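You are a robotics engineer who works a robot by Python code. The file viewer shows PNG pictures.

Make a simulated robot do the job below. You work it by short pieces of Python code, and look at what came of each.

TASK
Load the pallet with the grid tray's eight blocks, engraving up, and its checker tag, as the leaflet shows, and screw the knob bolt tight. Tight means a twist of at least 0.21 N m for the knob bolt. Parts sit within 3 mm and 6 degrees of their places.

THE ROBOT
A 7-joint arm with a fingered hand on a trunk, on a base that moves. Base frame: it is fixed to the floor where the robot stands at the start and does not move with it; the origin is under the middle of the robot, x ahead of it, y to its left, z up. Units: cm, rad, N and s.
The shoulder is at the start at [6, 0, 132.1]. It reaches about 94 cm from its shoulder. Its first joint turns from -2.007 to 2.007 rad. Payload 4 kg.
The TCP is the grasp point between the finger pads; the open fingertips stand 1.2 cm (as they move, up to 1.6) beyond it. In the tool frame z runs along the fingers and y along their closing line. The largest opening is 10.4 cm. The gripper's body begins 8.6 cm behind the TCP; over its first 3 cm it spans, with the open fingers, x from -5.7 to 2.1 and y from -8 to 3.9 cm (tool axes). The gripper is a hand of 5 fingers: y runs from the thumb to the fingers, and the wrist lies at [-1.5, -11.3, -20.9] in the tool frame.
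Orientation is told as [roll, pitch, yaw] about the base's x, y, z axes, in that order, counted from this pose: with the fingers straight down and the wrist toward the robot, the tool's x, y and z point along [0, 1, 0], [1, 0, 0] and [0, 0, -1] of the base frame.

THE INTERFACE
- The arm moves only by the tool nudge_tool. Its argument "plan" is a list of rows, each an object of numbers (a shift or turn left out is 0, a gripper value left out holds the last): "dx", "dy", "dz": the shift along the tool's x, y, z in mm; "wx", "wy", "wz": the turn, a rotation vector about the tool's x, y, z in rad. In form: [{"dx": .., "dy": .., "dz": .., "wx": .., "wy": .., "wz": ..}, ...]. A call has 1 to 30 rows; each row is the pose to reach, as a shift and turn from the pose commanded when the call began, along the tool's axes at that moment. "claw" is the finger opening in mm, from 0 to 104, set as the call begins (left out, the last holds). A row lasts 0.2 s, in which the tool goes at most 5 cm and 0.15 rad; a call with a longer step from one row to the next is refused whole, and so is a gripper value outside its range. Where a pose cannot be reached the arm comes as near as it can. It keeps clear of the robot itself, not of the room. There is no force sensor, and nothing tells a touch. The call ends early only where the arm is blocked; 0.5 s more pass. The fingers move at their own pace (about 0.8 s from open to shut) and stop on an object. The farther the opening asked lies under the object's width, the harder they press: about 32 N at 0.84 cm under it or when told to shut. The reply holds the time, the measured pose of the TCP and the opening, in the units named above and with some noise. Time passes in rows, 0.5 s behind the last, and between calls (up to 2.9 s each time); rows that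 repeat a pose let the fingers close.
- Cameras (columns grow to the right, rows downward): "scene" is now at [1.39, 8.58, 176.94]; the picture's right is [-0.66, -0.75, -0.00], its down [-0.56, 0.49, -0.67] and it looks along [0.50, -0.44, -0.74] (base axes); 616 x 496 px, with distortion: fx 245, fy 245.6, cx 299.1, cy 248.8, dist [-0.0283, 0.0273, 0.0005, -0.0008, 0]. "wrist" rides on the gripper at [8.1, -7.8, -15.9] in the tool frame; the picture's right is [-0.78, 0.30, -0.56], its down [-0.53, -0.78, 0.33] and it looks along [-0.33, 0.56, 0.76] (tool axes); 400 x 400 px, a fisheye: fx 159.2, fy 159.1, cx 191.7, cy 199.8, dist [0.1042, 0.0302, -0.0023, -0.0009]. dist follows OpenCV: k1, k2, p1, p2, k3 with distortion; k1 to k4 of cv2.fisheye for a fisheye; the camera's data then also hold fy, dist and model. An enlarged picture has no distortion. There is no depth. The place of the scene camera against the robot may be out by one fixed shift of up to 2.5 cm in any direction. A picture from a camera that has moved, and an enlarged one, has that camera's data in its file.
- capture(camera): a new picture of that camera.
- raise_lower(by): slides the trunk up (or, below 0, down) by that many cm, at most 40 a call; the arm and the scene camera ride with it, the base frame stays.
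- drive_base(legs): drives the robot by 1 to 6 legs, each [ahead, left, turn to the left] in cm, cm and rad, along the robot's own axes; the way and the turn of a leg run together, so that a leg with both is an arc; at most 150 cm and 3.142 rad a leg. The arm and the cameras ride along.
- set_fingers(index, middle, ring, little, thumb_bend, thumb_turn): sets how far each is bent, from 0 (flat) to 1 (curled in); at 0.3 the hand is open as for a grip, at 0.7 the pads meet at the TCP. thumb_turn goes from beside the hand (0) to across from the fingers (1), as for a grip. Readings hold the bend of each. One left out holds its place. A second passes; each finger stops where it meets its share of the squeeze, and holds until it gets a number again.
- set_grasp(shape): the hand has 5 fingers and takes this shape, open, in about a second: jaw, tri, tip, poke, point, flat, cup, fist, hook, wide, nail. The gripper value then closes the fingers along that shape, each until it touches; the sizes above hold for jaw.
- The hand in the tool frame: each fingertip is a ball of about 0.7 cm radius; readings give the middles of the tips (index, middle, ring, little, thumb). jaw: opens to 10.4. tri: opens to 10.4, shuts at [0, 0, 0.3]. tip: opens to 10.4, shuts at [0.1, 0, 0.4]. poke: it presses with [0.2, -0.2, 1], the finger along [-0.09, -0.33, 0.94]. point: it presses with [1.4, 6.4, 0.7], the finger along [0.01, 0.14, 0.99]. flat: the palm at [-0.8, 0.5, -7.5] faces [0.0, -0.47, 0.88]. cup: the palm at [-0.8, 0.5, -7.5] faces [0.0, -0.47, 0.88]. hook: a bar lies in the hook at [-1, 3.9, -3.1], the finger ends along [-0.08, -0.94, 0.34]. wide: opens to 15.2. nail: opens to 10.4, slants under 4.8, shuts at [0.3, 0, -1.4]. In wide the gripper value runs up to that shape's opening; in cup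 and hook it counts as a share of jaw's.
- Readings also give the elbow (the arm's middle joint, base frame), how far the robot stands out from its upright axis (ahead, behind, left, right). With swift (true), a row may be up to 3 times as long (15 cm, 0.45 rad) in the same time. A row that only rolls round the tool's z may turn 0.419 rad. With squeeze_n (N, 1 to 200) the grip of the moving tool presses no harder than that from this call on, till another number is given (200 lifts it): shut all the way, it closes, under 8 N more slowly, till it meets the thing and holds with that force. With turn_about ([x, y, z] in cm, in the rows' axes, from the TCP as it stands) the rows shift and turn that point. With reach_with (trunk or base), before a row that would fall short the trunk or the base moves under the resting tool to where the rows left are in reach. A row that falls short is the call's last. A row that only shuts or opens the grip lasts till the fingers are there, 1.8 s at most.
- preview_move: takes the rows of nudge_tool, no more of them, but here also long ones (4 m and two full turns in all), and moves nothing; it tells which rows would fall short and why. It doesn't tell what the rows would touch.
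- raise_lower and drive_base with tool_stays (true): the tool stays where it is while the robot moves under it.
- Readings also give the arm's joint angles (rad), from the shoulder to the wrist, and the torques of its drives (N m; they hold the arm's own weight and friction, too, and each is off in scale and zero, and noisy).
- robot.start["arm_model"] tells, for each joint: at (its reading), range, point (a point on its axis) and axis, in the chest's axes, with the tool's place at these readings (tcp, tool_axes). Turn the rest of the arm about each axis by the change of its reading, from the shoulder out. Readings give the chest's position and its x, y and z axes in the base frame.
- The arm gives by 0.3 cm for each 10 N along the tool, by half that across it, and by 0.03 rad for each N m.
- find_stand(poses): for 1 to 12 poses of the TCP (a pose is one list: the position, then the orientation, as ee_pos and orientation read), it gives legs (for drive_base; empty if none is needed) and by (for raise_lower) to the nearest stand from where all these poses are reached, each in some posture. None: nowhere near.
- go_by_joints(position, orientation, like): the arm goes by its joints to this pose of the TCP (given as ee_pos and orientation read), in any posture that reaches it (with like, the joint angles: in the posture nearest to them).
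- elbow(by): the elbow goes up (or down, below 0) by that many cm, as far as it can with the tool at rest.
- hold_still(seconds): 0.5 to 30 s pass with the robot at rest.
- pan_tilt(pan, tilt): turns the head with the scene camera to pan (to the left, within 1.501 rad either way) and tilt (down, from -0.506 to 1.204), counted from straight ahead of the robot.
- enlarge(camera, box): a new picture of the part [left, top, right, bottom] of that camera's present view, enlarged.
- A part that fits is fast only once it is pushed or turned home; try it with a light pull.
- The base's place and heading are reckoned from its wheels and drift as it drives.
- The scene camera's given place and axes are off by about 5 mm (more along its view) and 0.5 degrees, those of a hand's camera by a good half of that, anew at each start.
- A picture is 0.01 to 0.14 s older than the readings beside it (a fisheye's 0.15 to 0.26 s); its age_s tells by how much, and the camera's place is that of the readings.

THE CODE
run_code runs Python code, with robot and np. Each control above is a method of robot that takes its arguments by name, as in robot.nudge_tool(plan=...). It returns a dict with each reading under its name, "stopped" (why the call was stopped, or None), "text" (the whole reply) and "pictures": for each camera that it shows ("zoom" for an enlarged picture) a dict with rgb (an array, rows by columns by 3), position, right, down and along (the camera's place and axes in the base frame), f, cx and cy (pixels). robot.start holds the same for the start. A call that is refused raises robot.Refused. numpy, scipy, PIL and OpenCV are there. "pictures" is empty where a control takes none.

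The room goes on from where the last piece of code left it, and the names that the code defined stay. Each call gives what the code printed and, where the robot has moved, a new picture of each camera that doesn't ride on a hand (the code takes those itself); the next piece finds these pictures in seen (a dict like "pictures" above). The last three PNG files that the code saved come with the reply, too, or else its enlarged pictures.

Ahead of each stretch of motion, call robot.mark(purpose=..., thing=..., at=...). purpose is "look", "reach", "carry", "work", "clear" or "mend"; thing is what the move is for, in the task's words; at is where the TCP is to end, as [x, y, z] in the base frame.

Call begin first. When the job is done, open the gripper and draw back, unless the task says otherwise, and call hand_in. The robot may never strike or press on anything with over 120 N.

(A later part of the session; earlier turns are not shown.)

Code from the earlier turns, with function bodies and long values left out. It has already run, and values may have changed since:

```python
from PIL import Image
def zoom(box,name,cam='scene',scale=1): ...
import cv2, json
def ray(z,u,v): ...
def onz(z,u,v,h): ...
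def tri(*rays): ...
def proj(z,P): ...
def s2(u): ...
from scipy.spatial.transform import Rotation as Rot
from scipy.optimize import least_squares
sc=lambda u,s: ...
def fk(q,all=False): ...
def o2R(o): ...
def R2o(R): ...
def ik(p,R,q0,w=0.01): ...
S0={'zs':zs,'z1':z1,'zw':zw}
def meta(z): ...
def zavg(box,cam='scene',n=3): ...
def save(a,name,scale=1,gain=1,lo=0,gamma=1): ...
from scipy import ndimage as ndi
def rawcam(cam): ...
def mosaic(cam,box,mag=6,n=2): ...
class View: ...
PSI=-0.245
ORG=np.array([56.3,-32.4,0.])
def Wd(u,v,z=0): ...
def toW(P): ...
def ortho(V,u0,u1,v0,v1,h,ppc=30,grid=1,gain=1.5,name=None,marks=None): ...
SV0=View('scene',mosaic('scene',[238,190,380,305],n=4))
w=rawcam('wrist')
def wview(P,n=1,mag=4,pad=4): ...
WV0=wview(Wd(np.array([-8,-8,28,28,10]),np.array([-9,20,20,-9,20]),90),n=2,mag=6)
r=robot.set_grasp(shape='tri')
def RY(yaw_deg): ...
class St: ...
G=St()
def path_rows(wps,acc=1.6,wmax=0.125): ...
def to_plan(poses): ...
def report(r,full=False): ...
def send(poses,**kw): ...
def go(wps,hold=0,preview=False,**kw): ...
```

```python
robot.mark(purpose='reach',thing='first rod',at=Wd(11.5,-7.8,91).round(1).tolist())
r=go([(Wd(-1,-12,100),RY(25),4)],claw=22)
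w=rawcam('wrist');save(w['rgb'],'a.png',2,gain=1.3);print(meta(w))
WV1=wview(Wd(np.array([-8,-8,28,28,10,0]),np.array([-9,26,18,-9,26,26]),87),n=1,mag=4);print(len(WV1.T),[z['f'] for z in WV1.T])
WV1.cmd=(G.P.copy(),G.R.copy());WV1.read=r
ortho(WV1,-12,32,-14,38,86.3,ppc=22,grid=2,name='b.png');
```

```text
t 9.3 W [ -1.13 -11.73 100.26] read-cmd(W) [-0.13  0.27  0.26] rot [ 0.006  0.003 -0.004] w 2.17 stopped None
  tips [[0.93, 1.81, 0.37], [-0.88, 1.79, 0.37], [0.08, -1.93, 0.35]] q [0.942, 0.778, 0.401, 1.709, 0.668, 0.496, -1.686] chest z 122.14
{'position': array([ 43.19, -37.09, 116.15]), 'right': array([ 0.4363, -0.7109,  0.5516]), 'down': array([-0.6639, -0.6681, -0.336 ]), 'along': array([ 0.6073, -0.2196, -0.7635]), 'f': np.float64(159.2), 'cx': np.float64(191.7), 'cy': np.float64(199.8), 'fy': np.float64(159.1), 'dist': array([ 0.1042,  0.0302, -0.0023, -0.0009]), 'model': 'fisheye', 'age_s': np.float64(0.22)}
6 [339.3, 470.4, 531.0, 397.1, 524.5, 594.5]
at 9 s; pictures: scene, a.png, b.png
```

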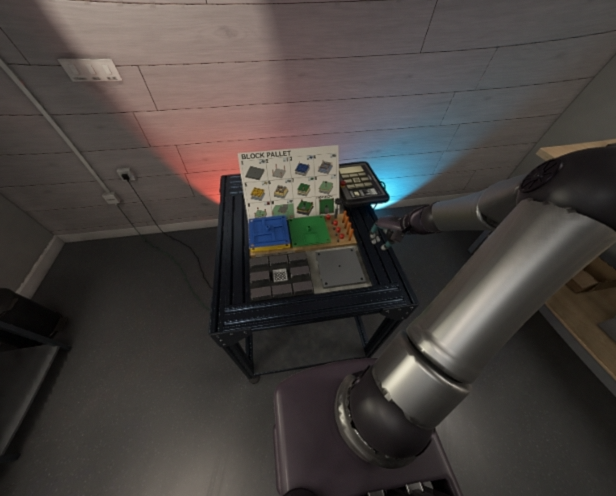

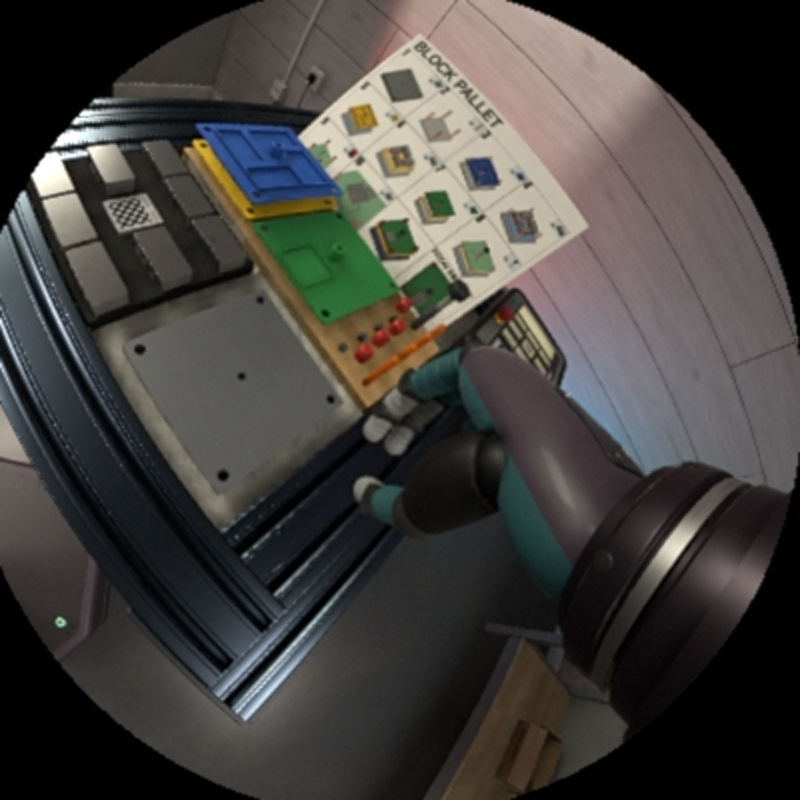

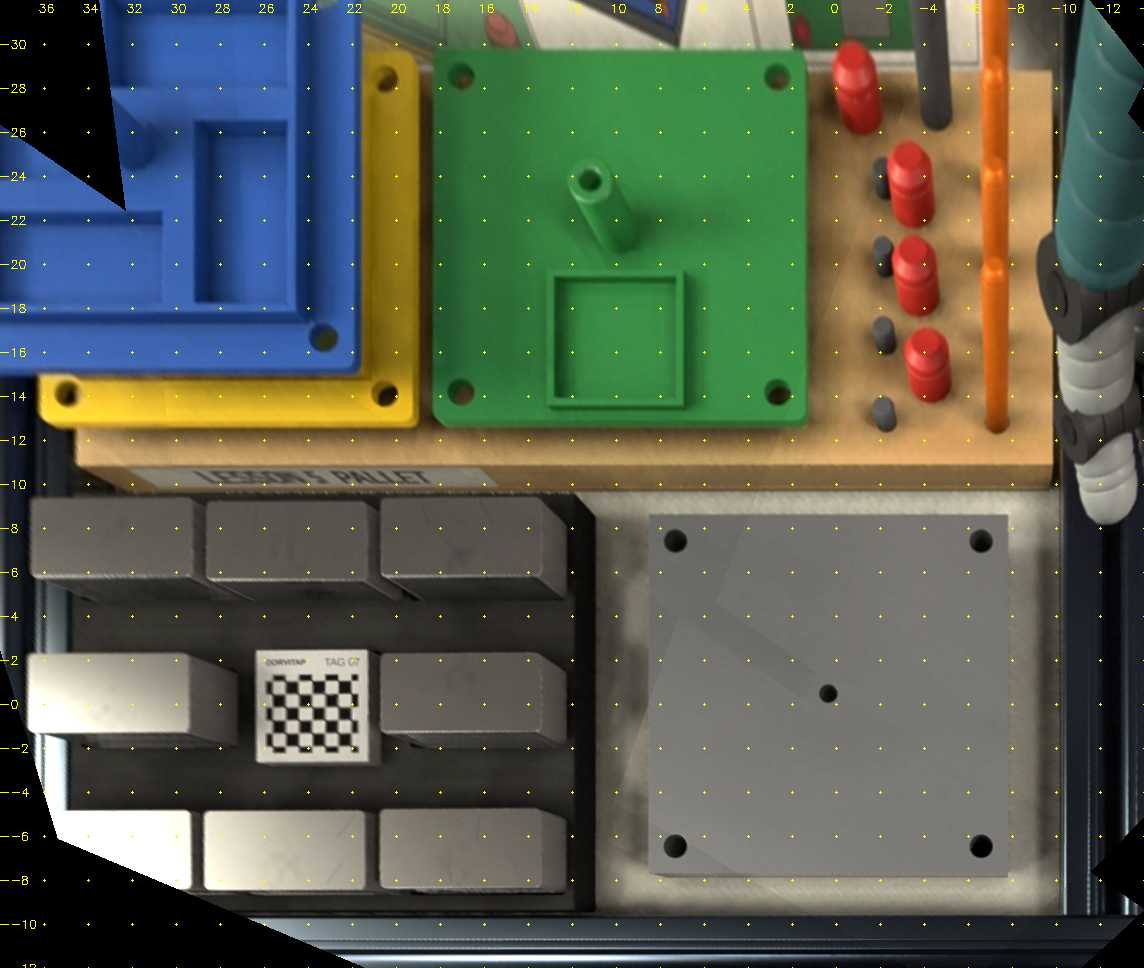

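```python
def fit_circle(V,C,r0,dr=0.18,search=0.0,nang=72,arc=None,dbg=None,fixr=False,outer=False):
    """circle on the level plane through C (base frame); returns centre, radius, rms, inlier share"""
    C=np.array(C,float);ang=np.linspace(0,2*np.pi,nang,endpoint=False)
    if arc is not None: ang=np.linspace(arc[0],arc[1],nang)
    D=np.c_[np.cos(ang),np.sin(ang),0*ang]
    if search>0:
        st=0.04;g=np.arange(-search-r0-0.2,search+r0+0.2,st);X,Y=np.meshgrid(g,g,indexing='ij')
        im,ok=V.sample(C+np.stack([X,Y,0*X],-1));im=np.log(im+12)
        im=ndi.gaussian_filter(im,(1,1,0));gx,gy=np.gradient(im,axis=(0,1))
        o=np.arange(-search,search+1e-6,st);OX,OY=np.meshgrid(o,o,indexing='ij');sco=0
        for d in D[::2]:
            i=np.round((OX+r0*d[0]-g[0])/st).astype(int);j=np.round((OY+r0*d[1]-g[0])/st).astype(int)
            sco=sco+np.sqrt(np.linalg.norm(gx[i,j]*d[0]+gy[i,j]*d[1],axis=-1))
        k=np.unravel_index(np.argmax(sco),sco.shape);C=C+[OX[k],OY[k],0]
    r=r0
    for it in range(3):
        w=dr if it==0 else dr*0.6
        rs=np.linspace(r-w,r+w,49);im,ok=V.sample(C+rs[None,:,None]*D[:,None,:])
        if not ok.all(): return None
        gr=np.linalg.norm(ndi.gaussian_filter1d(im,0.02/(rs[1]-rs[0]),axis=1,order=1),axis=-1)
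        k=np.clip(np.argmax(gr,1),1,47);i=np.arange(len(k));a,b,c=gr[i,k-1],gr[i,k],gr[i,k+1]
        rr=rs[k]+(rs[1]-rs[0])*np.clip(0.5*(a-c)/(a-2*b+c-1e-9),-1,1)
        E=C+rr[:,None]*D;wt=np.minimum(b/np.median(b),1)
        f=lambda x:wt*(np.hypot(E[:,0]-x[0],E[:,1]-x[1])-(r0 if fixr else x[2]))
        s=least_squares(f,[C[0],C[1],r],loss='cauchy',f_scale=0.012)
        C=np.array([s.x[0],s.x[1],C[2]]);r=r0 if fixr else s.x[2];res=np.hypot(E[:,0]-C[0],E[:,1]-C[1])-r
    if dbg is not None:
        u,v,h=toW(C);m=r+0.35
        dbg.append(cv2.resize(ortho(V,u-m,u+m,v-m,v+m,h,ppc=int(80/m),grid=0,marks=[toW(E)[::3,:2],[[u,v]]]),(160,160)))
    return C,r,float(np.median(np.abs(res))),float((np.abs(res)<0.025).mean())
def sheet(ims,name,cols=7):
    while len(ims)%cols: ims=ims+[ims[0]*0]
    Image.fromarray(np.vstack([np.hstack(ims[i:i+cols]) for i in range(0,len(ims),cols)])).save(name)
def tag_corners(V,c,ppc=60):
    u,v,h=c;im=ortho(V,u-3.2,u+3.2,v-3.2,v+3.2,h,ppc=ppc,grid=0,gain=1);g=cv2.cvtColor(im,cv2.COLOR_RGB2GRAY)
    ok,cs=cv2.findChessboardCornersSB(g,(7,6),flags=cv2.CALIB_CB_ACCURACY|cv2.CALIB_CB_EXHAUSTIVE)
    if not ok: return None
    cs=cs.reshape(-1,2);U=u+3.2-(cs[:,1]+0.5)/ppc;Vv=v+3.2-(cs[:,0]+0.5)/ppc
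    o=np.argsort(U).reshape(6,7);o=np.array([k[np.argsort(Vv[k])] for k in o]).ravel()
    return Wd(U[o],Vv[o],h)
init={'SV0':(88.1,{'bFL':(-6.25,6.9),'bFR':(-6.25,-6.75),'bBR':(7.4,-6.8),'bBL':(7.45,6.85),'bC':(0.6,0.05),'gFL':(14.1,15.5),'gFR':(14.1,1.6),'gBR':(28,1.55),'gBL':(28,15.45),'yFR':(14.05,18.9),'yFL':(14.1,32.75),'uFR':(16.15,18.75),'uFL':(16.15,33),'ghub':(22.9,8.15),'uhub':(25.65,26)},(0,23.2)),
'WV0':(88.1,{'bFL':(-7.45,6.1),'bFR':(-7.45,-7.15),'bBR':(5.75,-7.15),'bBL':(5.75,6.05),'bC':(-0.85,-0.55),'gFL':(12.6,15.85),'gFR':(12.6,2.2),'gBR':(26.1,2.1),'gBL':(26.15,15.75),'yFR':(12.5,19.05),'yFL':(12.55,32.65),'uFR':(16,22.75),'ghub':(22.4,11.25),'uhub':(27.2,34.3)},(-1.5,21.7)),
'WV1':(86.3,{'bFL':(-6.45,7.3),'bFR':(-6.45,-6.6),'bBR':(7.45,-6.6),'bBL':(7.45,7.3),'bC':(0.5,0.35),'gFL':(14.2,17.05),'gFR':(14.2,2.7),'gBR':(28.5,2.7),'gBL':(28.55,17.05),'yFR':(14.1,20.5),'yFL':(14.1,35),'uFR':(16.65,23.3),'ghub':(23.85,11.2)},(0,23.9))}
RAD={'b':0.5,'g':0.57,'y':0.57,'u':0.58}
VIEWS={'SV0':SV0,'WV0':WV0,'WV1':WV1};dbg=[]
for n,(h,d,tc) in init.items():
    V=VIEWS[n];V.obs={}
    for k,(u,v) in d.items():
        r0=0.4 if k=='bC' else 0.43 if 'hub' in k else RAD[k[0]]
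        if 'hub' in k and n!='SV0': r0=0.5
        o=fit_circle(V,Wd(u,v,h),r0,search=0.2,dbg=dbg)
        if o is None: print(n,k,None);continue
        print(n,k,toW(o[0]).round(3),np.round(o[1:],3));V.obs[k]=V.ray_to(o[0])
    c=tag_corners(V,(tc[0],tc[1],h));print(n,'tag',None if c is None else toW(c)[[0,6,35,41]].round(2))
    if c is not None: V.obs['tag']=V.ray_to(c.mean(0))
sheet(dbg,'a.png')
```

```text
SV0 bFL [-6.241  6.894 88.1  ] [0.513 0.007 1.   ]
SV0 bFR [-6.286 -6.729 88.1  ] [0.514 0.007 1.   ]
SV0 bBR [ 7.39  -6.812 88.1  ] [0.504 0.009 0.958]
SV0 bBL [ 7.433  6.822 88.1  ] [0.509 0.008 0.986]
SV0 bC [5.69e-01 4.30e-02 8.81e+01] [0.394 0.009 0.917]
SV0 gFL [14.117 15.442 88.1  ] [0.576 0.01  0.931]
SV0 gFR [14.071  1.598 88.1  ] [0.584 0.01  0.944]
SV0 gBR [27.979  1.529 88.1  ] [0.574 0.01  0.736]
SV0 gBL [28.011 15.382 88.1  ] [0.579 0.009 0.806]
SV0 yFR [14.05  18.876 88.1  ] [0.57  0.019 0.569]
SV0 yFL [14.079 32.711 88.1  ] [0.578 0.012 0.778]
SV0 uFR [16.24  18.733 88.1  ] [0.583 0.012 0.792]
SV0 uFL [16.149 32.985 88.1  ] [0.517 0.022 0.583]
SV0 ghub [22.876  8.108 88.1  ] [0.455 0.01  0.986]
SV0 uhub [25.634 25.939 88.1  ] [0.47  0.01  0.903]
SV0 tag [[-1.74 21.46 88.1 ]
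 [-1.75 24.96 88.1 ]
 [ 1.17 21.46 88.1 ]
 [ 1.17 24.96 88.1 ]]
WV0 bFL [-7.475  6.084 88.1  ] [0.495 0.013 0.792]
WV0 bFR [-7.5   -7.172 88.1  ] [0.498 0.005 0.972]
WV0 bBR [ 5.691 -7.174 88.1  ] [0.489 0.009 0.931]
WV0 bBL [ 5.72   6.051 88.1  ] [0.493 0.012 0.806]
WV0 bC [-0.893 -0.567 88.1  ] [0.395 0.011 0.875]
WV0 gFL [12.573 15.816 88.1  ] [0.552 0.022 0.569]
WV0 gFR [12.559  2.189 88.1  ] [0.565 0.008 0.875]
WV0 gBR [26.068  2.177 88.1  ] [0.563 0.014 0.681]
WV0 gBL [26.131 15.771 88.1  ] [0.577 0.024 0.514]
WV0 yFR [12.494 19.059 88.1  ] [0.571 0.035 0.431]
WV0 yFL [12.514 32.641 88.1  ] [0.558 0.02  0.583]
WV0 uFR [15.926 22.758 88.1  ] [0.586 0.03  0.417]
WV0 ghub [22.348 11.284 88.1  ] [0.457 0.025 0.5  ]
WV0 uhub [27.181 34.366 88.1  ] [0.5   0.035 0.333]
WV0 tag [[-3.16 20.04 88.1 ]
 [-3.19 23.41 88.1 ]
 [-0.39 20.05 88.1 ]
 [-0.4  23.41 88.1 ]]
WV1 bFL [-6.467  7.303 86.3  ] [0.53  0.004 1.   ]
WV1 bFR [-6.467 -6.598 86.3  ] [0.524 0.004 1.   ]
WV1 bBR [ 7.401 -6.598 86.3  ] [0.522 0.006 0.986]
WV1 bBL [ 7.411  7.293 86.3  ] [0.52  0.007 1.   ]
WV1 bC [ 0.471  0.351 86.3  ] [0.412 0.004 1.   ]
WV1 gFL [14.175 17.052 86.3  ] [0.603 0.006 0.917]
WV1 gFR [14.163  2.66  86.3  ] [0.596 0.011 0.875]
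WV1 gBR [28.5    2.673 86.3  ] [0.593 0.012 0.694]
WV1 gBL [28.529 17.049 86.3  ] [0.6   0.014 0.708]
WV1 yFR [14.108 20.528 86.3  ] [0.596 0.01  0.736]
WV1 yFL [14.094 34.964 86.3  ] [0.55  0.029 0.472]
WV1 uFR [16.638 23.293 86.3  ] [0.655 0.014 0.764]
WV1 ghub [23.795 11.186 86.3  ] [0.501 0.014 0.639]
WV1 tag [[-1.91 22.03 86.3 ]
 [-1.93 25.58 86.3 ]
 [ 1.05 22.03 86.3 ]
 [ 1.02 25.59 86.3 ]]
at 9 s; pictures: a.png
```

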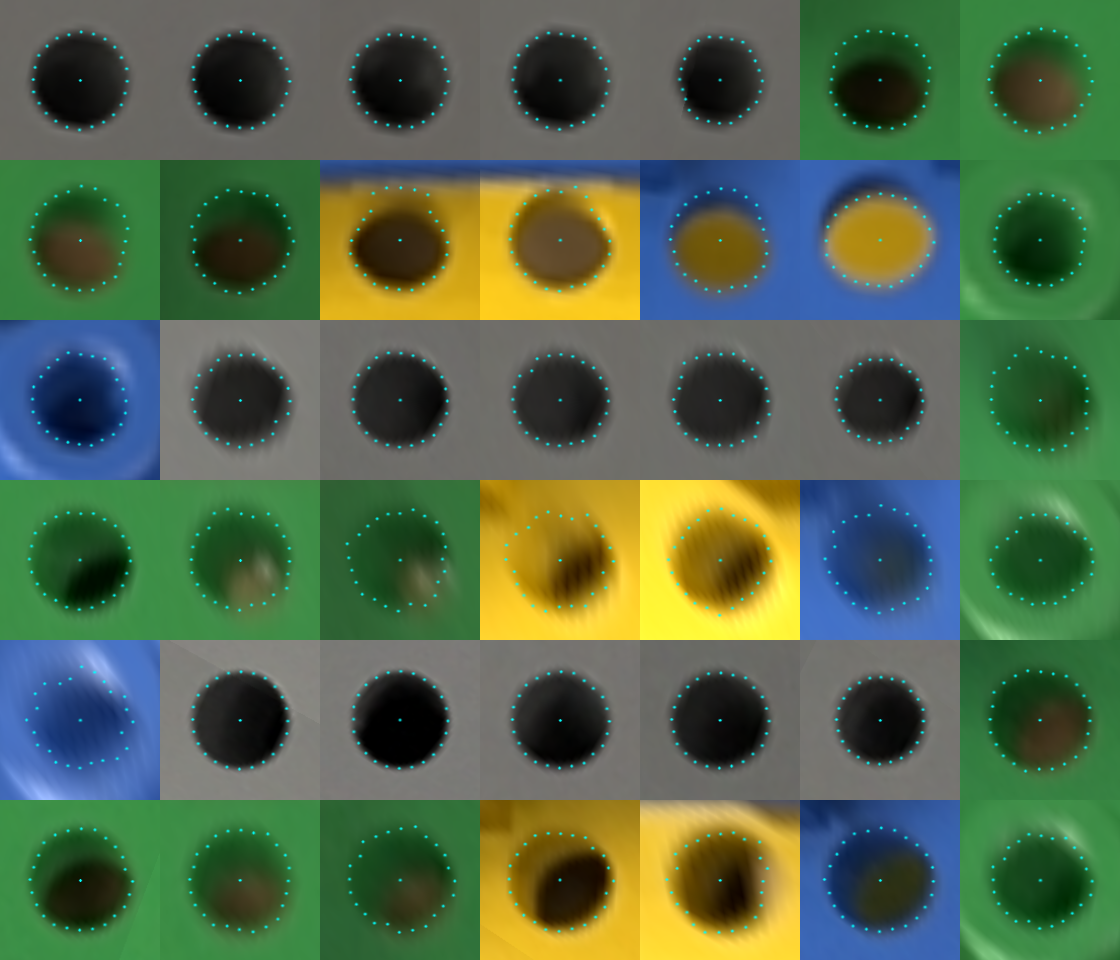

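```python
def relcam(rd,p,Rc):
    Rt=o2R(rd['orientation']);return Rt.T@(p-np.array(rd['ee_pos'])),Rt.T@Rc
w0=S0['zw'];
for rd,p,Rc in [(robot.start,np.array(w0['position']),np.array([w0['right'],w0['down'],w0['along']]).T),({'ee_pos':[21.5,-64.23,108.55],'orientation':[0.001,0.001,-0.248]},WV0.p0,WV0.R0),(WV1.read,WV1.p0,WV1.R0)]:
    a,b=relcam(rd,p,Rc);print(a.round(3),b.T.round(4).tolist())
def square(c,s,a,z,pre):
    o={}
    for k,(i,j) in {'FL':(-1,1),'FR':(-1,-1),'BR':(1,-1),'BL':(1,1)}.items():
        du,dv=i*s/2,j*s/2
        o[pre+k]=Wd(c[0]+du*np.cos(a)-dv*np.sin(a),c[1]+du*np.sin(a)+dv*np.cos(a),z)
    return o
def model_pts(m):
    s=m[0];L={}
    L.update(square(m[1:3],s,m[3],m[4],'b'));L['bC']=Wd(m[1],m[2],m[4])
    L.update(square(m[5:7],s,m[7],m[8],'g'));L['ghub']=Wd(m[5],m[6],m[9])
    L.update(square(m[10:12],s,m[12],m[13],'y'))
    L.update(square(m[14:16],s,m[16],m[17],'u'));L['uhub']=Wd(m[14],m[15],m[18])
    L['tag']=Wd(*m[19:22]);return L
M=np.array([13.8,0,0,0,86.5, 20,8.5,0,87.5,89.5, 20,26,0,87.5, 20,26,0,90,92, 0,23,86])
SIG={'b':0.01,'t':0.015,'g':0.025,'y':0.05,'u':0.05}
def bundle(views,sp=0.08,sr=0.002,verbose=True):
    global M,DW,LM
    names=list(views);nm=len(M)
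    def unpack(x):
        dw=x[nm:nm+6];out={}
        for i,n in enumerate(names):
            V=views[n];d=x[nm+6+6*i:nm+12+6*i];p,R=V.p0,V.R0
            if V.cam=='wrist': p=p+R@dw[:3];R=R@Rot.from_rotvec(dw[3:]).as_matrix()
            out[n]=(p+d[:3],Rot.from_rotvec(d[3:]).as_matrix()@R,d)
        return out
    def f(x,rep=False):
        L=model_pts(x[:nm]);res=[x[nm:nm+3]/0.25,x[nm+3:nm+6]/0.005,(x[[12,16]])/0.02]
        for n,(p,R,d) in unpack(x).items():
            V=views[n];res.append(d/(np.r_[[sp]*3,[sr]*3] if V.cam=='wrist' else np.r_[[2.]*3,[0.01]*3]));rr={}
            for k,c in V.obs.items():
                if k not in L: continue
                q=R.T@(L[k]-p);e=np.cross(q,c);rr[k]=round(float(np.linalg.norm(e)),3)
                res.append(e/SIG[k[0]]/(2 if n=='WV0' else 1))
            if rep: print(n,d.round(4),rr)
        return np.concatenate(res)
    s=least_squares(f,np.r_[M,np.zeros(6+6*len(names))],loss='soft_l1',f_scale=2,x_scale='jac')
    M=s.x[:nm];DW=s.x[nm:nm+6];LM=model_pts(M)
    for n,(p,R,d) in unpack(s.x).items(): views[n].p,views[n].R=p,R
    sd=np.sqrt(np.diag(np.linalg.pinv(s.jac.T@s.jac)))
    if verbose: f(s.x,True);print('M',M.round(3));print('sd',sd[:5].round(3),'DW',DW.round(4),'sd',sd[nm:nm+6].round(4))
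np.set_printoptions(suppress=True,linewidth=200)
for n in('SV0',): VIEWS[n].obs.pop('uFL',None)
bundle(VIEWS)
```

```text
[  8.146  -7.792 -16.096] [[-0.7757, 0.2946, -0.5581], [-0.5341, -0.7775, 0.3318], [-0.3363, 0.5555, 0.7606]]
[  7.984  -7.986 -16.044] [[-0.7772, 0.2948, -0.556], [-0.5336, -0.777, 0.334], [-0.3335, 0.5563, 0.7611]]
[  8.108  -7.848 -15.826] [[-0.7763, 0.2954, -0.5568], [-0.535, -0.7759, 0.3343], [-0.3333, 0.5575, 0.7604]]
SV0 [ 0.3412 -0.0386 -0.9445  0.0018  0.0057  0.0008] {'bFL': 0.0, 'bFR': 0.004, 'bBR': 0.002, 'bBL': 0.006, 'bC': 0.002, 'gFL': 0.011, 'gFR': 0.012, 'gBR': 0.012, 'gBL': 0.003, 'yFR': 0.013, 'yFL': 0.02, 'uFR': 0.01, 'ghub': 0.006, 'uhub': 0.004, 'tag': 0.002}
WV0 [ 0.0064 -0.0225 -0.0186 -0.0003 -0.     -0.    ] {'bFL': 0.012, 'bFR': 0.005, 'bBR': 0.009, 'bBL': 0.003, 'bC': 0.005, 'gFL': 0.015, 'gFR': 0.016, 'gBR': 0.009, 'gBL': 0.016, 'yFR': 0.013, 'yFL': 0.035, 'uFR': 0.009, 'ghub': 0.018, 'uhub': 0.011, 'tag': 0.011}
WV1 [-0.007   0.0226  0.0201 -0.     -0.0002 -0.0005] {'bFL': 0.003, 'bFR': 0.001, 'bBR': 0.004, 'bBL': 0.003, 'bC': 0.002, 'gFL': 0.01, 'gFR': 0.012, 'gBR': 0.005, 'gBL': 0.006, 'yFR': 0.02, 'yFL': 0.024, 'uFR': 0.005, 'ghub': 0.019, 'tag': 0.004}
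M [13.609  0.39   0.193 -0.003 86.956 19.782  8.862 -0.003 87.987 89.942 19.838 25.879 -0.001 87.885 19.85  25.888  0.001 90.394 92.613 -0.373 23.326 86.789]
sd [0.066 0.296 0.251 0.003 0.303] DW [ 0.0083 -0.0918  0.0281 -0.0011  0.0037  0.0016] sd [0.2444 0.2268 0.2465 0.0024 0.0019 0.0028]
at 9 s; pictures: none, as the robot has not moved
```

```python
def strip(V,A,B,hw=1.2,ppc=60,ext=1.0,gain=1.4,grid=True):
    A=np.array(A,float);B=np.array(B,float);a=(B-A);Ln=np.linalg.norm(a);a/=Ln
    d=(A+B)/2-V.p;t=np.cross(d,a);t/=np.linalg.norm(t)
    ss=np.arange(Ln+ext,-ext,-1/ppc);ts=np.arange(-hw,hw,1/ppc)
    im,ok=V.sample(A+ss[:,None,None]*a+ts[None,:,None]*t)
    im=np.clip(im*gain,0,255).astype(np.uint8).copy()
    if grid:
        for zz in np.arange(np.ceil((A[2]-ext)*2)/2,B[2]+ext,0.5):
            y=int(round((Ln+ext-(zz-A[2])/a[2])*ppc));cv2.line(im,(0,y),(6,y),(0,255,255),1);cv2.circle(im,(int(hw*ppc),y),1,(0,255,255),-1)
            if zz%1==0: cv2.putText(im,'%d'%zz,(8,y+4),0,0.4,(0,255,255),1)
    return im
def hcat(ims,name):
    H=max(i.shape[0] for i in ims)
    Image.fromarray(np.hstack([np.pad(i,((0,H-i.shape[0]),(0,3),(0,0))) for i in ims])).save(name)
print(relcam({'ee_pos':[21.49,-64.23,108.55],'orientation':[0,0,-0.247]},WV0.p0,WV0.R0))
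print(relcam({'ee_pos':G.P,'orientation':R2o(G.R)},WV1.p0,WV1.R0))
ortho(SV0,9,30,-12,2,87.55,ppc=45,grid=1,name='a.png');
hcat([strip(V,Wd(u,-7.1,87),Wd(u,-7.1,94),ppc=70,hw=1.0) for u in (12.1,15.6,19.1) for V in (SV0,WV0,WV1)],'b.png')
```

```text
(array([  7.97791703,  -7.95190794, -16.06      ]), array([[-0.77802797, -0.53250575, -0.33333181],
       [ 0.29453227, -0.77784647,  0.55516268],
       [-0.55490829,  0.33375512,  0.76202644]]))
(array([  8.34174971,  -7.78492197, -16.15      ]), array([[-0.78092071, -0.52965885, -0.33109567],
       [ 0.29315003, -0.7788403 ,  0.55450055],
       [-0.55156677,  0.33596026,  0.76348202]]))
at 9 s; pictures: a.png, b.png
```

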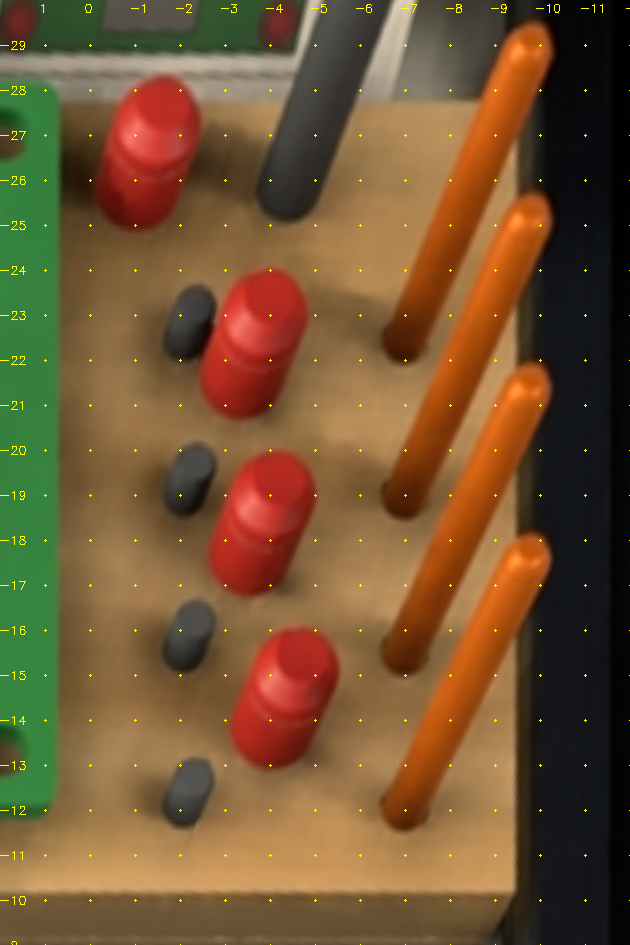

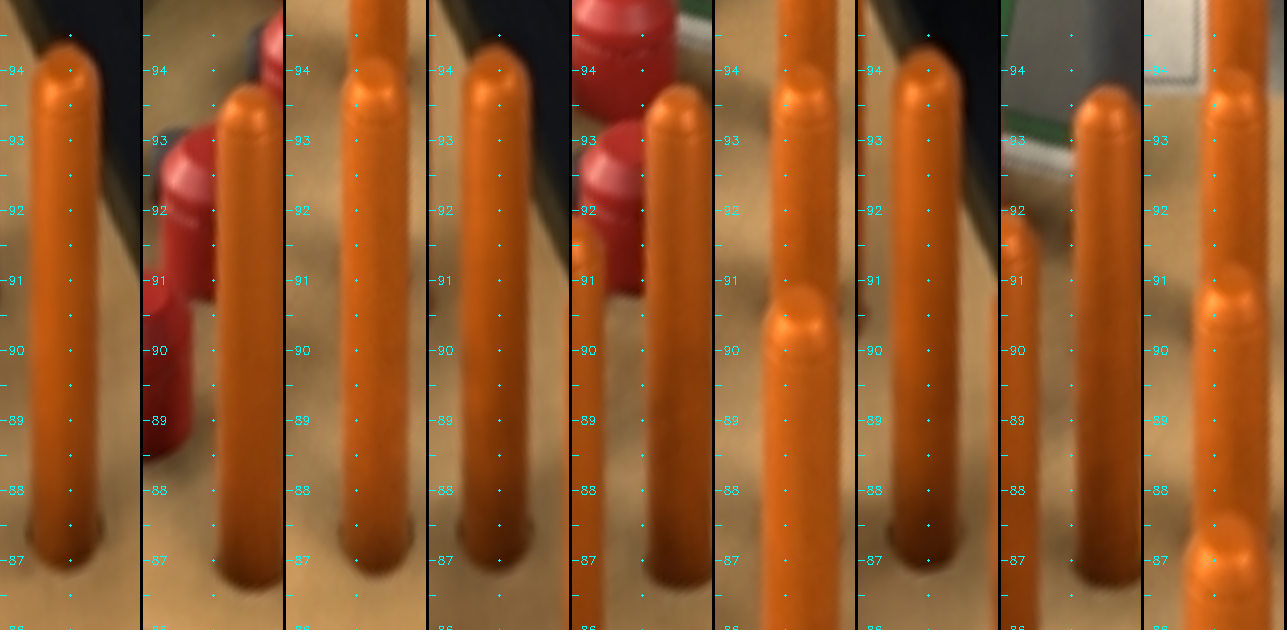

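```python
def cyl_edges(V,A,B,r0,search=0.5,ns=40,dr=0.14):
    """returns two unit rays (camera frame) on the axis' image, apparent radius, rms"""
    A=np.array(A,float);B=np.array(B,float);a=B-A;a/=np.linalg.norm(a)
    t=np.cross((A+B)/2-V.p,a);t/=np.linalg.norm(t)
    s=np.linspace(0,1,ns);st=0.01;ts=np.arange(-search-r0-0.3,search+r0+0.3,st)
    im,ok=V.sample(A+s[:,None,None]*(B-A)+ts[None,:,None]*t)
    if not ok.all(): return None
    gr=np.linalg.norm(ndi.gaussian_filter1d(im,2.0,axis=1,order=1),axis=-1)
    o=np.arange(-search,search+1e-6,0.02);O0,O1=np.meshgrid(o,o,indexing='ij');sco=0
    gs=np.sqrt(ndi.maximum_filter1d(gr,5,axis=1))
    for i in range(ns):
        c=O0*(1-s[i])+O1*s[i]
        sco=sco+gs[i,np.round((c-r0-ts[0])/st).astype(int)]+gs[i,np.round((c+r0-ts[0])/st).astype(int)]
    k=np.unravel_index(np.argmax(sco),sco.shape);c0,c1=O0[k],O1[k];E=[]
    for i in range(ns):
        for sg in(-1,1):
            c=c0*(1-s[i])+c1*s[i]+sg*r0;j0=int(round((c-dr-ts[0])/st));j1=int(round((c+dr-ts[0])/st))
            j=j0+np.argmax(gr[i,j0:j1+1]);aa,bb,cc=gr[i,j-1:j+2]
            E.append((s[i],sg,ts[j]+st*np.clip(0.5*(aa-cc)/(aa-2*bb+cc-1e-9),-1,1),bb))
    E=np.array(E);wt=np.minimum(E[:,3]/np.median(E[:,3]),1)
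    f=lambda x:wt*(x[0]*(1-E[:,0])+x[1]*E[:,0]+E[:,1]*x[2]-E[:,2])
    so=least_squares(f,[c0,c1,r0],loss='cauchy',f_scale=0.015);x=so.x
    return A+x[0]*t,B+x[1]*t,x[2],float(np.median(np.abs(so.fun))),t
def fit_axis(Vs,A,B,r0,search=0.5,vertical=False,verbose=True,wts=None):
    A=np.array(A,float);B=np.array(B,float)
    for it in range(2):
        N=[];bA=[];bB=[];info=[]
        for i,V in enumerate(Vs):
            e=cyl_edges(V,A,B,r0,search if it==0 else 0.12)
            if e is None: info.append(None);continue
            n=np.cross(e[0]-V.p,e[1]-V.p);n/=np.linalg.norm(n);n=n*(1 if wts is None else wts[i])
            N.append(n[:2]);bA.append(n@(V.p-A));bB.append(n@(V.p-B));info.append((round(float(e[2]),3),round(e[3],3)))
        N=np.array(N);bA=np.array(bA);bB=np.array(bB)
        if vertical: bA=bB=(bA+bB)/2
        dA=np.linalg.lstsq(N,bA,rcond=0.05)[0];dB=np.linalg.lstsq(N,bB,rcond=0.05)[0]
        A=A+np.r_[dA,0];B=B+np.r_[dB,0]
    if verbose: print('A',toW(A).round(3),'B',toW(B).round(3),'r,rms',info,'res',(N@dA-bA).round(3),(N@dB-bB).round(3))
    return A,B
RODS=[]
for u in (12.7,16.2,19.7,23.2):
    RODS.append(fit_axis([SV0,WV0]+([WV1] if u<13 else []),Wd(u,-7.35,88),Wd(u,-7.35,92),0.46,search=0.3))
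print('knob stand');fit_axis([SV0,WV1],Wd(26.3,-4.7,88),Wd(26.3,-4.7,91),0.65,search=0.5)
ims=[strip(V,Wd(12.7,-7.35,86),Wd(12.7,-7.35,94),ppc=55,hw=1.0) for V in (SV0,WV0,WV1)]
ims+=[strip(V,Wd(26.3,-4.7,86),Wd(26.3,-4.7,98),ppc=45,hw=2.3) for V in (SV0,WV0,WV1)]
hcat(ims,'a.png')
ims=[ortho(V,24,40,-24,-4,92,ppc=25,grid=2) for V in (SV0,WV0)];hcat(ims,'b.png')
```

```text
A [12.789 -7.346 88.   ] B [12.786 -7.357 92.   ] r,rms [(0.488, 0.009), (0.495, 0.012), (0.494, 0.008)] res [ 0.005  0.005 -0.008] [ 0.006  0.006 -0.011]
A [16.336 -7.371 88.   ] B [16.29 -7.36 92.  ] r,rms [(0.488, 0.009), (0.478, 0.015)] res [0. 0.] [0. 0.]
A [19.824 -7.375 88.   ] B [19.823 -7.385 92.   ] r,rms [(0.485, 0.01), (0.479, 0.012)] res [ 0. -0.] [-0.  0.]
A [23.29  -7.367 88.   ] B [23.294 -7.385 92.   ] r,rms [(0.484, 0.011), (0.503, 0.011)] res [-0. -0.] [0. 0.]
knob stand
A [26.579 -4.7   88.   ] B [26.545 -4.683 91.   ] r,rms [(0.71, 0.01), (0.711, 0.004)] res [ 0. -0.] [0. 0.]
at 9 s; pictures: a.png, b.png
```

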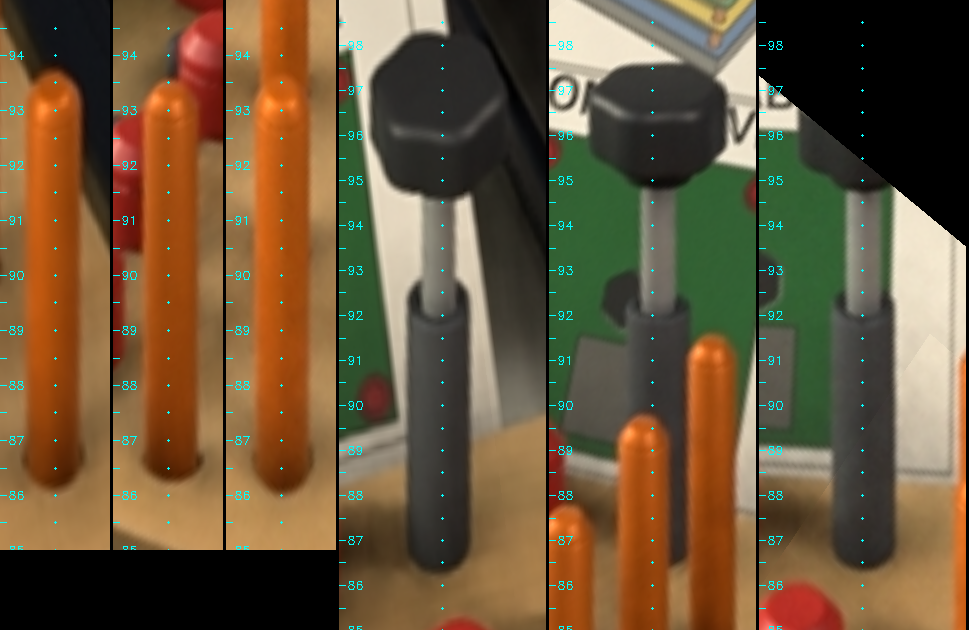

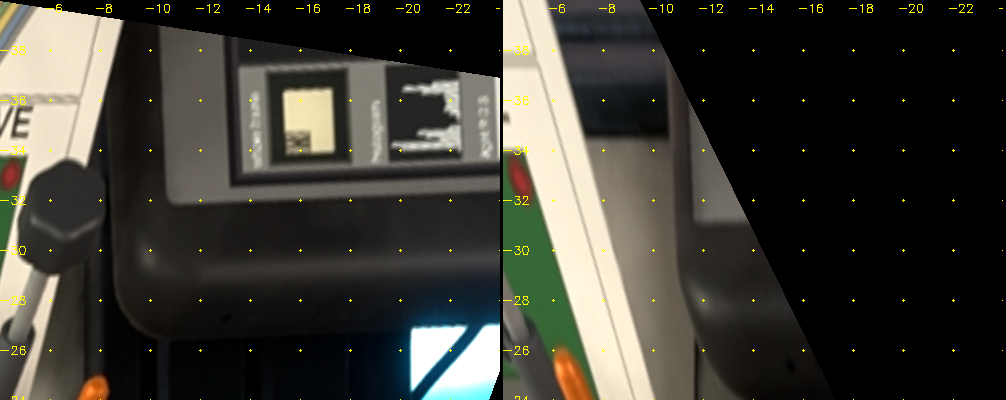

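```python
z=zavg([355,205,425,262],n=2);save(z['rgb'],'a.png',1.6,gain=2)
z=zavg([160,170,260,270],'wrist',n=2);save(z['rgb'],'b.png',2,gain=1.5)
SV1=View('scene',mosaic('scene',[300,205,420,290],n=2))
print(SV1.p0-SV0.p0,Rot.from_matrix(SV1.R0@SV0.R0.T).as_rotvec())
```

```text
[ 0.17  0.07 -0.01] [-0.00040528  0.00104256  0.00020155]
at 9 s; pictures: a.png, b.png
```

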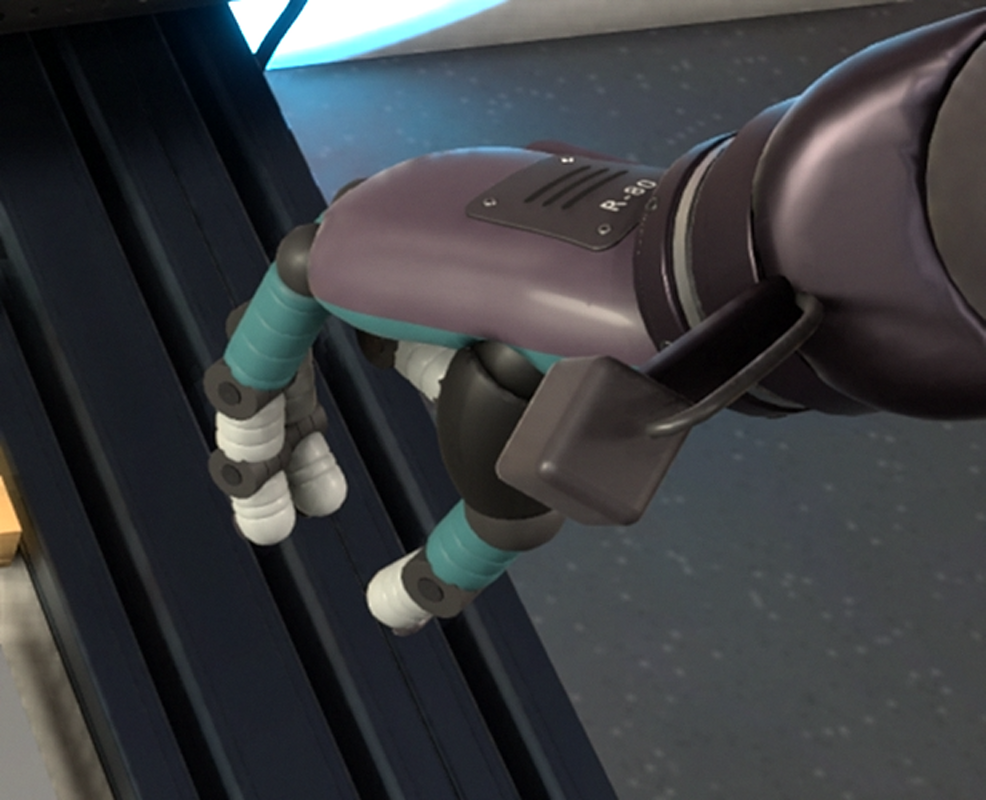

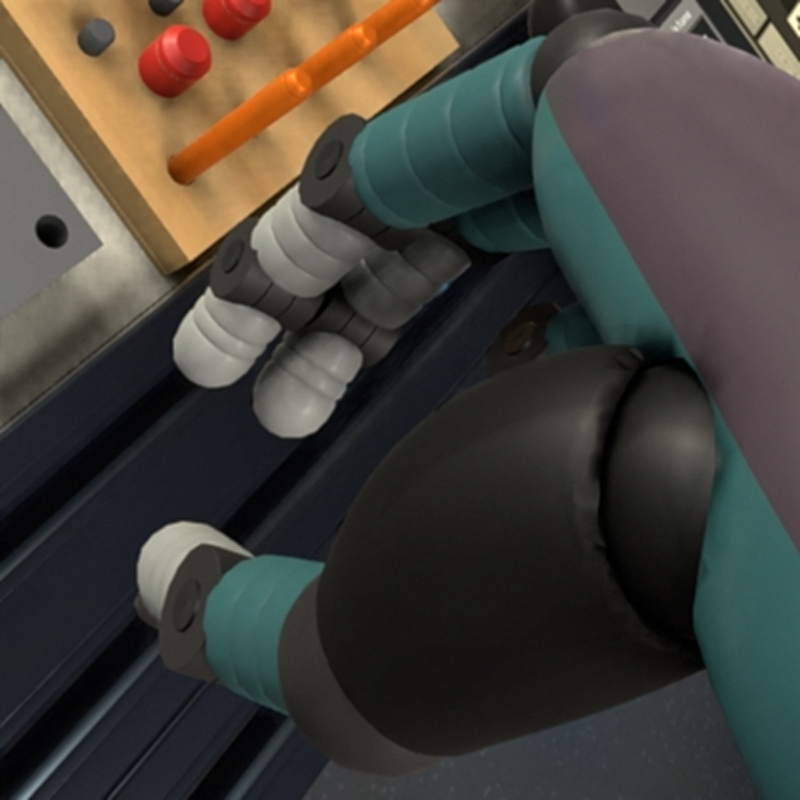

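```python
LR={k:(0.405 if k=='bC' else 0.44 if 'hub' in k else {'b':0.515,'g':0.575,'y':0.575,'u':0.575}.get(k[0],0)) for k in LM}
ACTIVE=set(LM)
SD={'p':SV0.p-SV0.p0,'R':SV0.R@SV0.R0.T}
def precorrect(V):
    if V.cam=='wrist': V.p=V.p0+V.R0@DW[:3];V.R=V.R0@Rot.from_rotvec(DW[3:]).as_matrix()
    else: V.p=V.p0+SD['p'];V.R=SD['R']@V.R0
def observe(V,keys=None,search=0.4,dbg=None):
    V.obs={}
    for k in (keys or sorted(ACTIVE)):
        P=LM[k];_,ok=V.sample(P+np.array([[1,1,0],[-1,1,0],[1,-1,0],[-1,-1,0]])*0.8)
        if not ok.all(): continue
        if k=='tag':
            c=tag_corners(V,toW(P))
            if c is not None: V.obs[k]=V.ray_to(c.mean(0))
            continue
        o=fit_circle(V,P,LR[k],search=search,dbg=dbg)
        if o is not None and o[3]>0.6 and abs(o[1]-LR[k])<0.04: V.obs[k]=V.ray_to(o[0])
def solve_pose(V,sp,sr,verbose=True):
    p,R=V.p.copy(),V.R.copy()
    def f(d,rep=False):
        RR=Rot.from_rotvec(d[3:]).as_matrix()@R;res=[d/np.r_[[sp]*3,[sr]*3]];rr={}
        for k,c in V.obs.items():
            if k not in LM: continue
            e=np.cross(RR.T@(LM[k]-p-d[:3]),c);res.append(e/SIG.get(k[0],0.02));rr[k]=round(float(np.linalg.norm(e)),3)
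        if rep: print(V.cam,'reg',d.round(4),rr)
        return np.concatenate(res)
    s=least_squares(f,np.zeros(6),loss='soft_l1',f_scale=1.5,x_scale='jac');f(s.x,verbose)
    V.p=p+s.x[:3];V.R=Rot.from_rotvec(s.x[3:]).as_matrix()@R
def register(V,keys=None,verbose=True,dbg=None):
    precorrect(V);observe(V,keys,dbg=dbg)
    solve_pose(V,*((0.08,0.002) if V.cam=='wrist' else (0.12,0.002)),verbose=verbose);return V
register(SV1)
MOUNT_P=np.array([8.1,-7.8,-15.9])
_M=np.array([[-0.7765,0.2949,-0.5568],[-0.5342,-0.7768,0.3334],[-0.3344,0.5564,0.7607]]).T;MOUNT_R=Rot.from_matrix(_M).as_matrix()
def tool_of(V):
    """tool pose implied by a registered hand-camera view"""
    R0_=V.R@Rot.from_rotvec(DW[3:]).as_matrix().T;p0=V.p-R0_@DW[:3]
    Rt=R0_@MOUNT_R.T;return p0-Rt@MOUNT_P,Rt
Pt,Rt=tool_of(WV1);print(toW(Pt),Rot.from_matrix(Rt@G.R.T).as_rotvec())
def zray(V,z,u,v,s):
    c=np.array([(sc(u,s)-z['cx'])/z['f'],(sc(v,s)-z['cy'])/z['f'],1]);d=V.R@c;return V.p,d/np.linalg.norm(d)
za=zavg([355,205,425,262],n=1);zb=zavg([160,170,260,270],'wrist',n=1)
for k,(a,b) in {'idxtip':((264,514),(213,346)),'midtip':((318,488),(293,397)),'thumbtip':((398,595),(186,571)),'DIPdisc':((231,475),(232,257)),'PIPdisc':((229,395),(328,160)),'IPdisc':((429,592),(189,604))}.items():
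    p,e=tri(zray(SV1,za,*a,1.6),zray(WV1,zb,*b,2));print(k,(Rt.T@(p-Pt)).round(2),np.round(e,3))
```

```text
scene reg [-0.0029 -0.0726 -0.171  -0.     -0.001   0.0002] {'bBL': 0.008, 'bBR': 0.008, 'bC': 0.002, 'bFL': 0.006, 'bFR': 0.006, 'gBR': 0.016, 'gFR': 0.014, 'ghub': 0.021}
[ -1.17199278 -11.70530414 100.21092998] [ 0.00609307  0.00217005 -0.00351673]
idxtip [0.88 1.68 0.07] [0.029 0.029]
midtip [-0.77  1.53 -0.08] [0.02 0.02]
thumbtip [ 0.09 -2.04 -0.1 ] [0.008 0.008]
DIPdisc [ 1.75  2.41 -1.31] [0.004 0.004]
PIPdisc [ 1.95  3.09 -3.76] [0.024 0.024]
IPdisc [ 0.65 -2.99 -1.62] [0.035 0.035]
at 9 s; pictures: 119_zoom.png, 120_zoom.png
```

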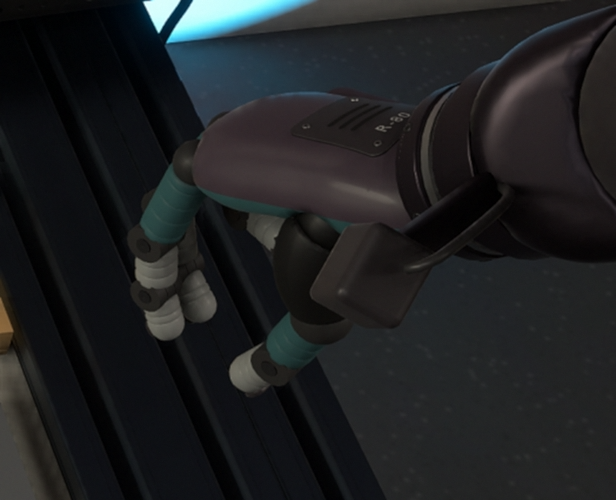

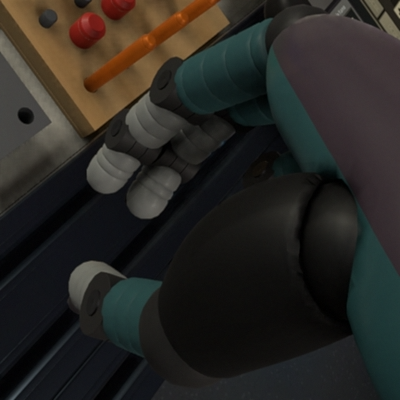

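```python
def fit_ball(V,C,dirn,r0=0.7,half=75,dbg=None,fixr=None):
    C=np.array(C,float);d=C-V.p;d/=np.linalg.norm(d);e1=dirn-d*(dirn@d);e1/=np.linalg.norm(e1);e2=np.cross(d,e1)
    ang=np.radians(np.linspace(-half,half,41));D=np.cos(ang)[:,None]*e1+np.sin(ang)[:,None]*e2;r=r0
    for w in(0.35,0.15,0.1):
        rs=np.linspace(r-w,r+w,71);im,ok=V.sample(C+rs[None,:,None]*D[:,None,:])
        gr=-ndi.gaussian_filter1d(im.mean(-1),0.015/(rs[1]-rs[0]),axis=1,order=1);rr=rs[np.argmax(gr,1)]
        s=least_squares(lambda x:np.hypot(rr*np.cos(ang)-x[0],rr*np.sin(ang)-x[1])-(fixr or x[2]),[0,0,r],loss='cauchy',f_scale=0.02)
        E=C+rr[:,None]*D;C=C+s.x[0]*e1+s.x[1]*e2;r=fixr or s.x[2]
    if dbg is not None:
        g=np.linspace(-1.4,1.4,200);im,ok=V.sample(C+g[:,None,None]*e1+g[None,:,None]*e2);im=np.clip(im*1.7,0,255).astype(np.uint8).copy()
        for q in E: cv2.circle(im,(int(((q-C)@e2+1.4)/2.8*199),int(((q-C)@e1+1.4)/2.8*199)),1,(0,255,255),-1)
        dbg.append(im)
    return C,r
WV1.T.append(zavg([165,195,235,265],'wrist',n=2));dbg=[]
for k,c,dn in (('idx',[0.93,1.7,0.2],[0,-0.4,0.9]),('mid',[-0.88,1.7,0.2],[0,-0.4,0.9]),('thumb',[0.08,-2.0,0.2],[0,0.6,0.8])):
    o=[fit_ball(V,Pt+Rt@np.array(c),Rt@np.array(dn),dbg=dbg,half=85) for V in(SV1,WV1)]
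    p,e=tri(*[(V.p,(q[0]-V.p)/np.linalg.norm(q[0]-V.p)) for V,q in zip((SV1,WV1),o)])
    print(k,(Rt.T@(p-Pt)).round(3),np.round(e,3),[round(q[1],3) for q in o])
sheet(dbg,'a.png',6)
```

```text
idx [0.897 1.615 0.035] [0.004 0.004] [np.float64(0.688), np.float64(0.679)]
mid [-0.739  1.498 -0.096] [0.036 0.036] [np.float64(0.651), np.float64(0.7)]
thumb [ 0.052 -2.064 -0.105] [0.016 0.016] [np.float64(0.781), np.float64(0.781)]
at 9 s; pictures: a.png
```

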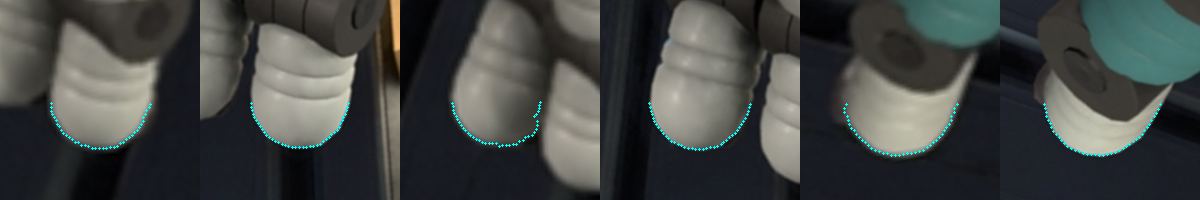

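```python
for V in (SV1,WV1): V.tips=[];V.partner='WV1'
for k,c,rd,dn in (('idx',[0.9,1.6,0.03],[0.93,1.81,0.37],[0,-0.4,0.9]),('thumb',[0.05,-2.06,-0.1],[0.08,-1.93,0.35],[0,0.6,0.8])):
    for V in (SV1,WV1):
        C,_=fit_ball(V,Pt+Rt@np.array(c),Rt@np.array(dn),half=85);V.tips.append((np.array(rd),V.ray_to(C)))
def bundle(views,sp=0.06,sr=0.0015,verbose=True):
    global M,DW,LM
    names=list(views);nm=len(M)
    def unpack(x):
        dw=x[nm:nm+6];out={}
        for i,n in enumerate(names):
            V=views[n];d=x[nm+6+6*i:nm+12+6*i];p=V.p0+d[:3];R=Rot.from_rotvec(d[3:]).as_matrix()@V.R0;tool=None
            if V.cam=='wrist':
                Rt=R@MOUNT_R.T;tool=(p-Rt@MOUNT_P,Rt)
                p=p+R@dw[:3];R=R@Rot.from_rotvec(dw[3:]).as_matrix()
            out[n]=(p,R,d,tool)
        return out
    def f(x,rep=False):
        L=model_pts(x[:nm]);res=[x[nm:nm+3]/[0.25,0.25,0.4],x[nm+3:nm+6]/0.005,(x[[12,16]])/0.02];U=unpack(x)
        for n,(p,R,d,tool) in U.items():
            V=views[n];rr={}
            if V.cam=='wrist': res.append(d/np.r_[[sp]*3,[sr]*3])
            elif n=='SV0': res.append(d/np.r_[[2.]*3,[0.01]*3])
            else: res.append((d-U['SV0'][2])/np.r_[[0.12]*3,[0.0015]*3])
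            for k,c in V.obs.items():
                if k not in L: continue
                q=R.T@(L[k]-p);e=np.cross(q,c);rr[k]=round(float(np.linalg.norm(e)),3)
                res.append(e/SIG[k[0]]/(2 if n=='WV0' else 1))
            for j,(t,c) in enumerate(getattr(V,'tips',[])):
                Pt,Rt=U[V.partner][3];e=np.cross(R.T@(Pt+Rt@t-p),c);rr['tip%d'%j]=round(float(np.linalg.norm(e)),3);res.append(e/0.04)
            if rep: print(n,d.round(4),rr)
        return np.concatenate(res)
    s=least_squares(f,np.r_[M,DW,np.zeros(6*len(names))],loss='soft_l1',f_scale=2,x_scale='jac')
    M=s.x[:nm];DW=s.x[nm:nm+6];LM.update(model_pts(M))
    for n,(p,R,d,_) in unpack(s.x).items(): views[n].p,views[n].R=p,R
    SD['p']=SV0.p-SV0.p0;SD['R']=SV0.R@SV0.R0.T
    sd=np.sqrt(np.diag(np.linalg.pinv(s.jac.T@s.jac)))
    if verbose: f(s.x,True);print('M',M.round(3));print('sd',sd[:5].round(3),'DW',DW.round(4),'sd',sd[nm:nm+6].round(4))
VIEWS['SV1']=SV1
bundle(VIEWS)
Pt,Rt=tool_of(WV1);print(toW(Pt))
RODS=[fit_axis([SV0,WV0]+([WV1] if u<13 else []),Wd(u,-7.35,88),Wd(u,-7.35,92),0.48,search=0.4) for u in (12.8,16.3,19.8,23.3)]
```

```text
SV0 [ 0.3716  0.0836 -1.2494  0.0017  0.005   0.0013] {'bFL': 0.004, 'bFR': 0.008, 'bBR': 0.006, 'bBL': 0.009, 'bC': 0.003, 'gFL': 0.01, 'gFR': 0.015, 'gBR': 0.017, 'gBL': 0.005, 'yFR': 0.01, 'yFL': 0.016, 'uFR': 0.008, 'ghub': 0.005, 'uhub': 0.005, 'tag': 0.001}
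WV0 [-0.0142 -0.0119 -0.0157 -0.0003  0.0003  0.0002] {'bFL': 0.012, 'bFR': 0.005, 'bBR': 0.007, 'bBL': 0.003, 'bC': 0.005, 'gFL': 0.013, 'gFR': 0.017, 'gBR': 0.013, 'gBL': 0.017, 'yFR': 0.013, 'yFL': 0.036, 'uFR': 0.01, 'ghub': 0.017, 'uhub': 0.012, 'tag': 0.012}
WV1 [ 0.0139  0.0118  0.0168 -0.0001 -0.0001 -0.0003] {'bFL': 0.002, 'bFR': 0.002, 'bBR': 0.004, 'bBL': 0.001, 'bC': 0.002, 'gFL': 0.009, 'gFR': 0.01, 'gBR': 0.005, 'gBL': 0.007, 'yFR': 0.018, 'yFL': 0.024, 'uFR': 0.003, 'ghub': 0.019, 'tag': 0.002, 'tip0': 0.047, 'tip1': 0.056}
SV1 [ 0.3994  0.0307 -1.3838  0.0016  0.0045  0.0014] {'bBL': 0.005, 'bBR': 0.006, 'bC': 0.003, 'bFL': 0.005, 'bFR': 0.003, 'gBR': 0.013, 'gFR': 0.01, 'ghub': 0.016, 'tip0': 0.054, 'tip1': 0.054}
M [13.618  0.463  0.341 -0.003 86.675 19.861  9.023 -0.002 87.703 89.655 19.905 26.04  -0.    87.612 19.919 26.051  0.001 90.12  92.335 -0.316 23.478 86.518]
sd [0.04  0.128 0.091 0.002 0.173] DW [-0.1844 -0.1448  0.2465 -0.0009  0.0034  0.0016] sd [0.0396 0.0553 0.147  0.0018 0.0015 0.0021]
[ -1.14928189 -11.71012892 100.20743377]
A [12.878 -7.195 88.   ] B [12.869 -7.212 92.   ] r,rms [(0.491, 0.009), (0.495, 0.01), (0.496, 0.006)] res [ 0.006  0.006 -0.011] [ 0.006  0.006 -0.01 ]
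A [16.422 -7.216 88.   ] B [16.367 -7.207 92.   ] r,rms [(0.492, 0.01), (0.485, 0.018)] res [-0.  0.] [-0.  0.]
A [19.921 -7.226 88.   ] B [19.882 -7.223 92.   ] r,rms [(0.487, 0.01), (0.491, 0.014)] res [0. 0.] [-0.  0.]
A [23.378 -7.215 88.   ] B [23.389 -7.233 92.   ] r,rms [(0.489, 0.01), (0.506, 0.011)] res [-0. -0.] [0. 0.]
at 9 s; pictures: none, as the robot has not moved
```

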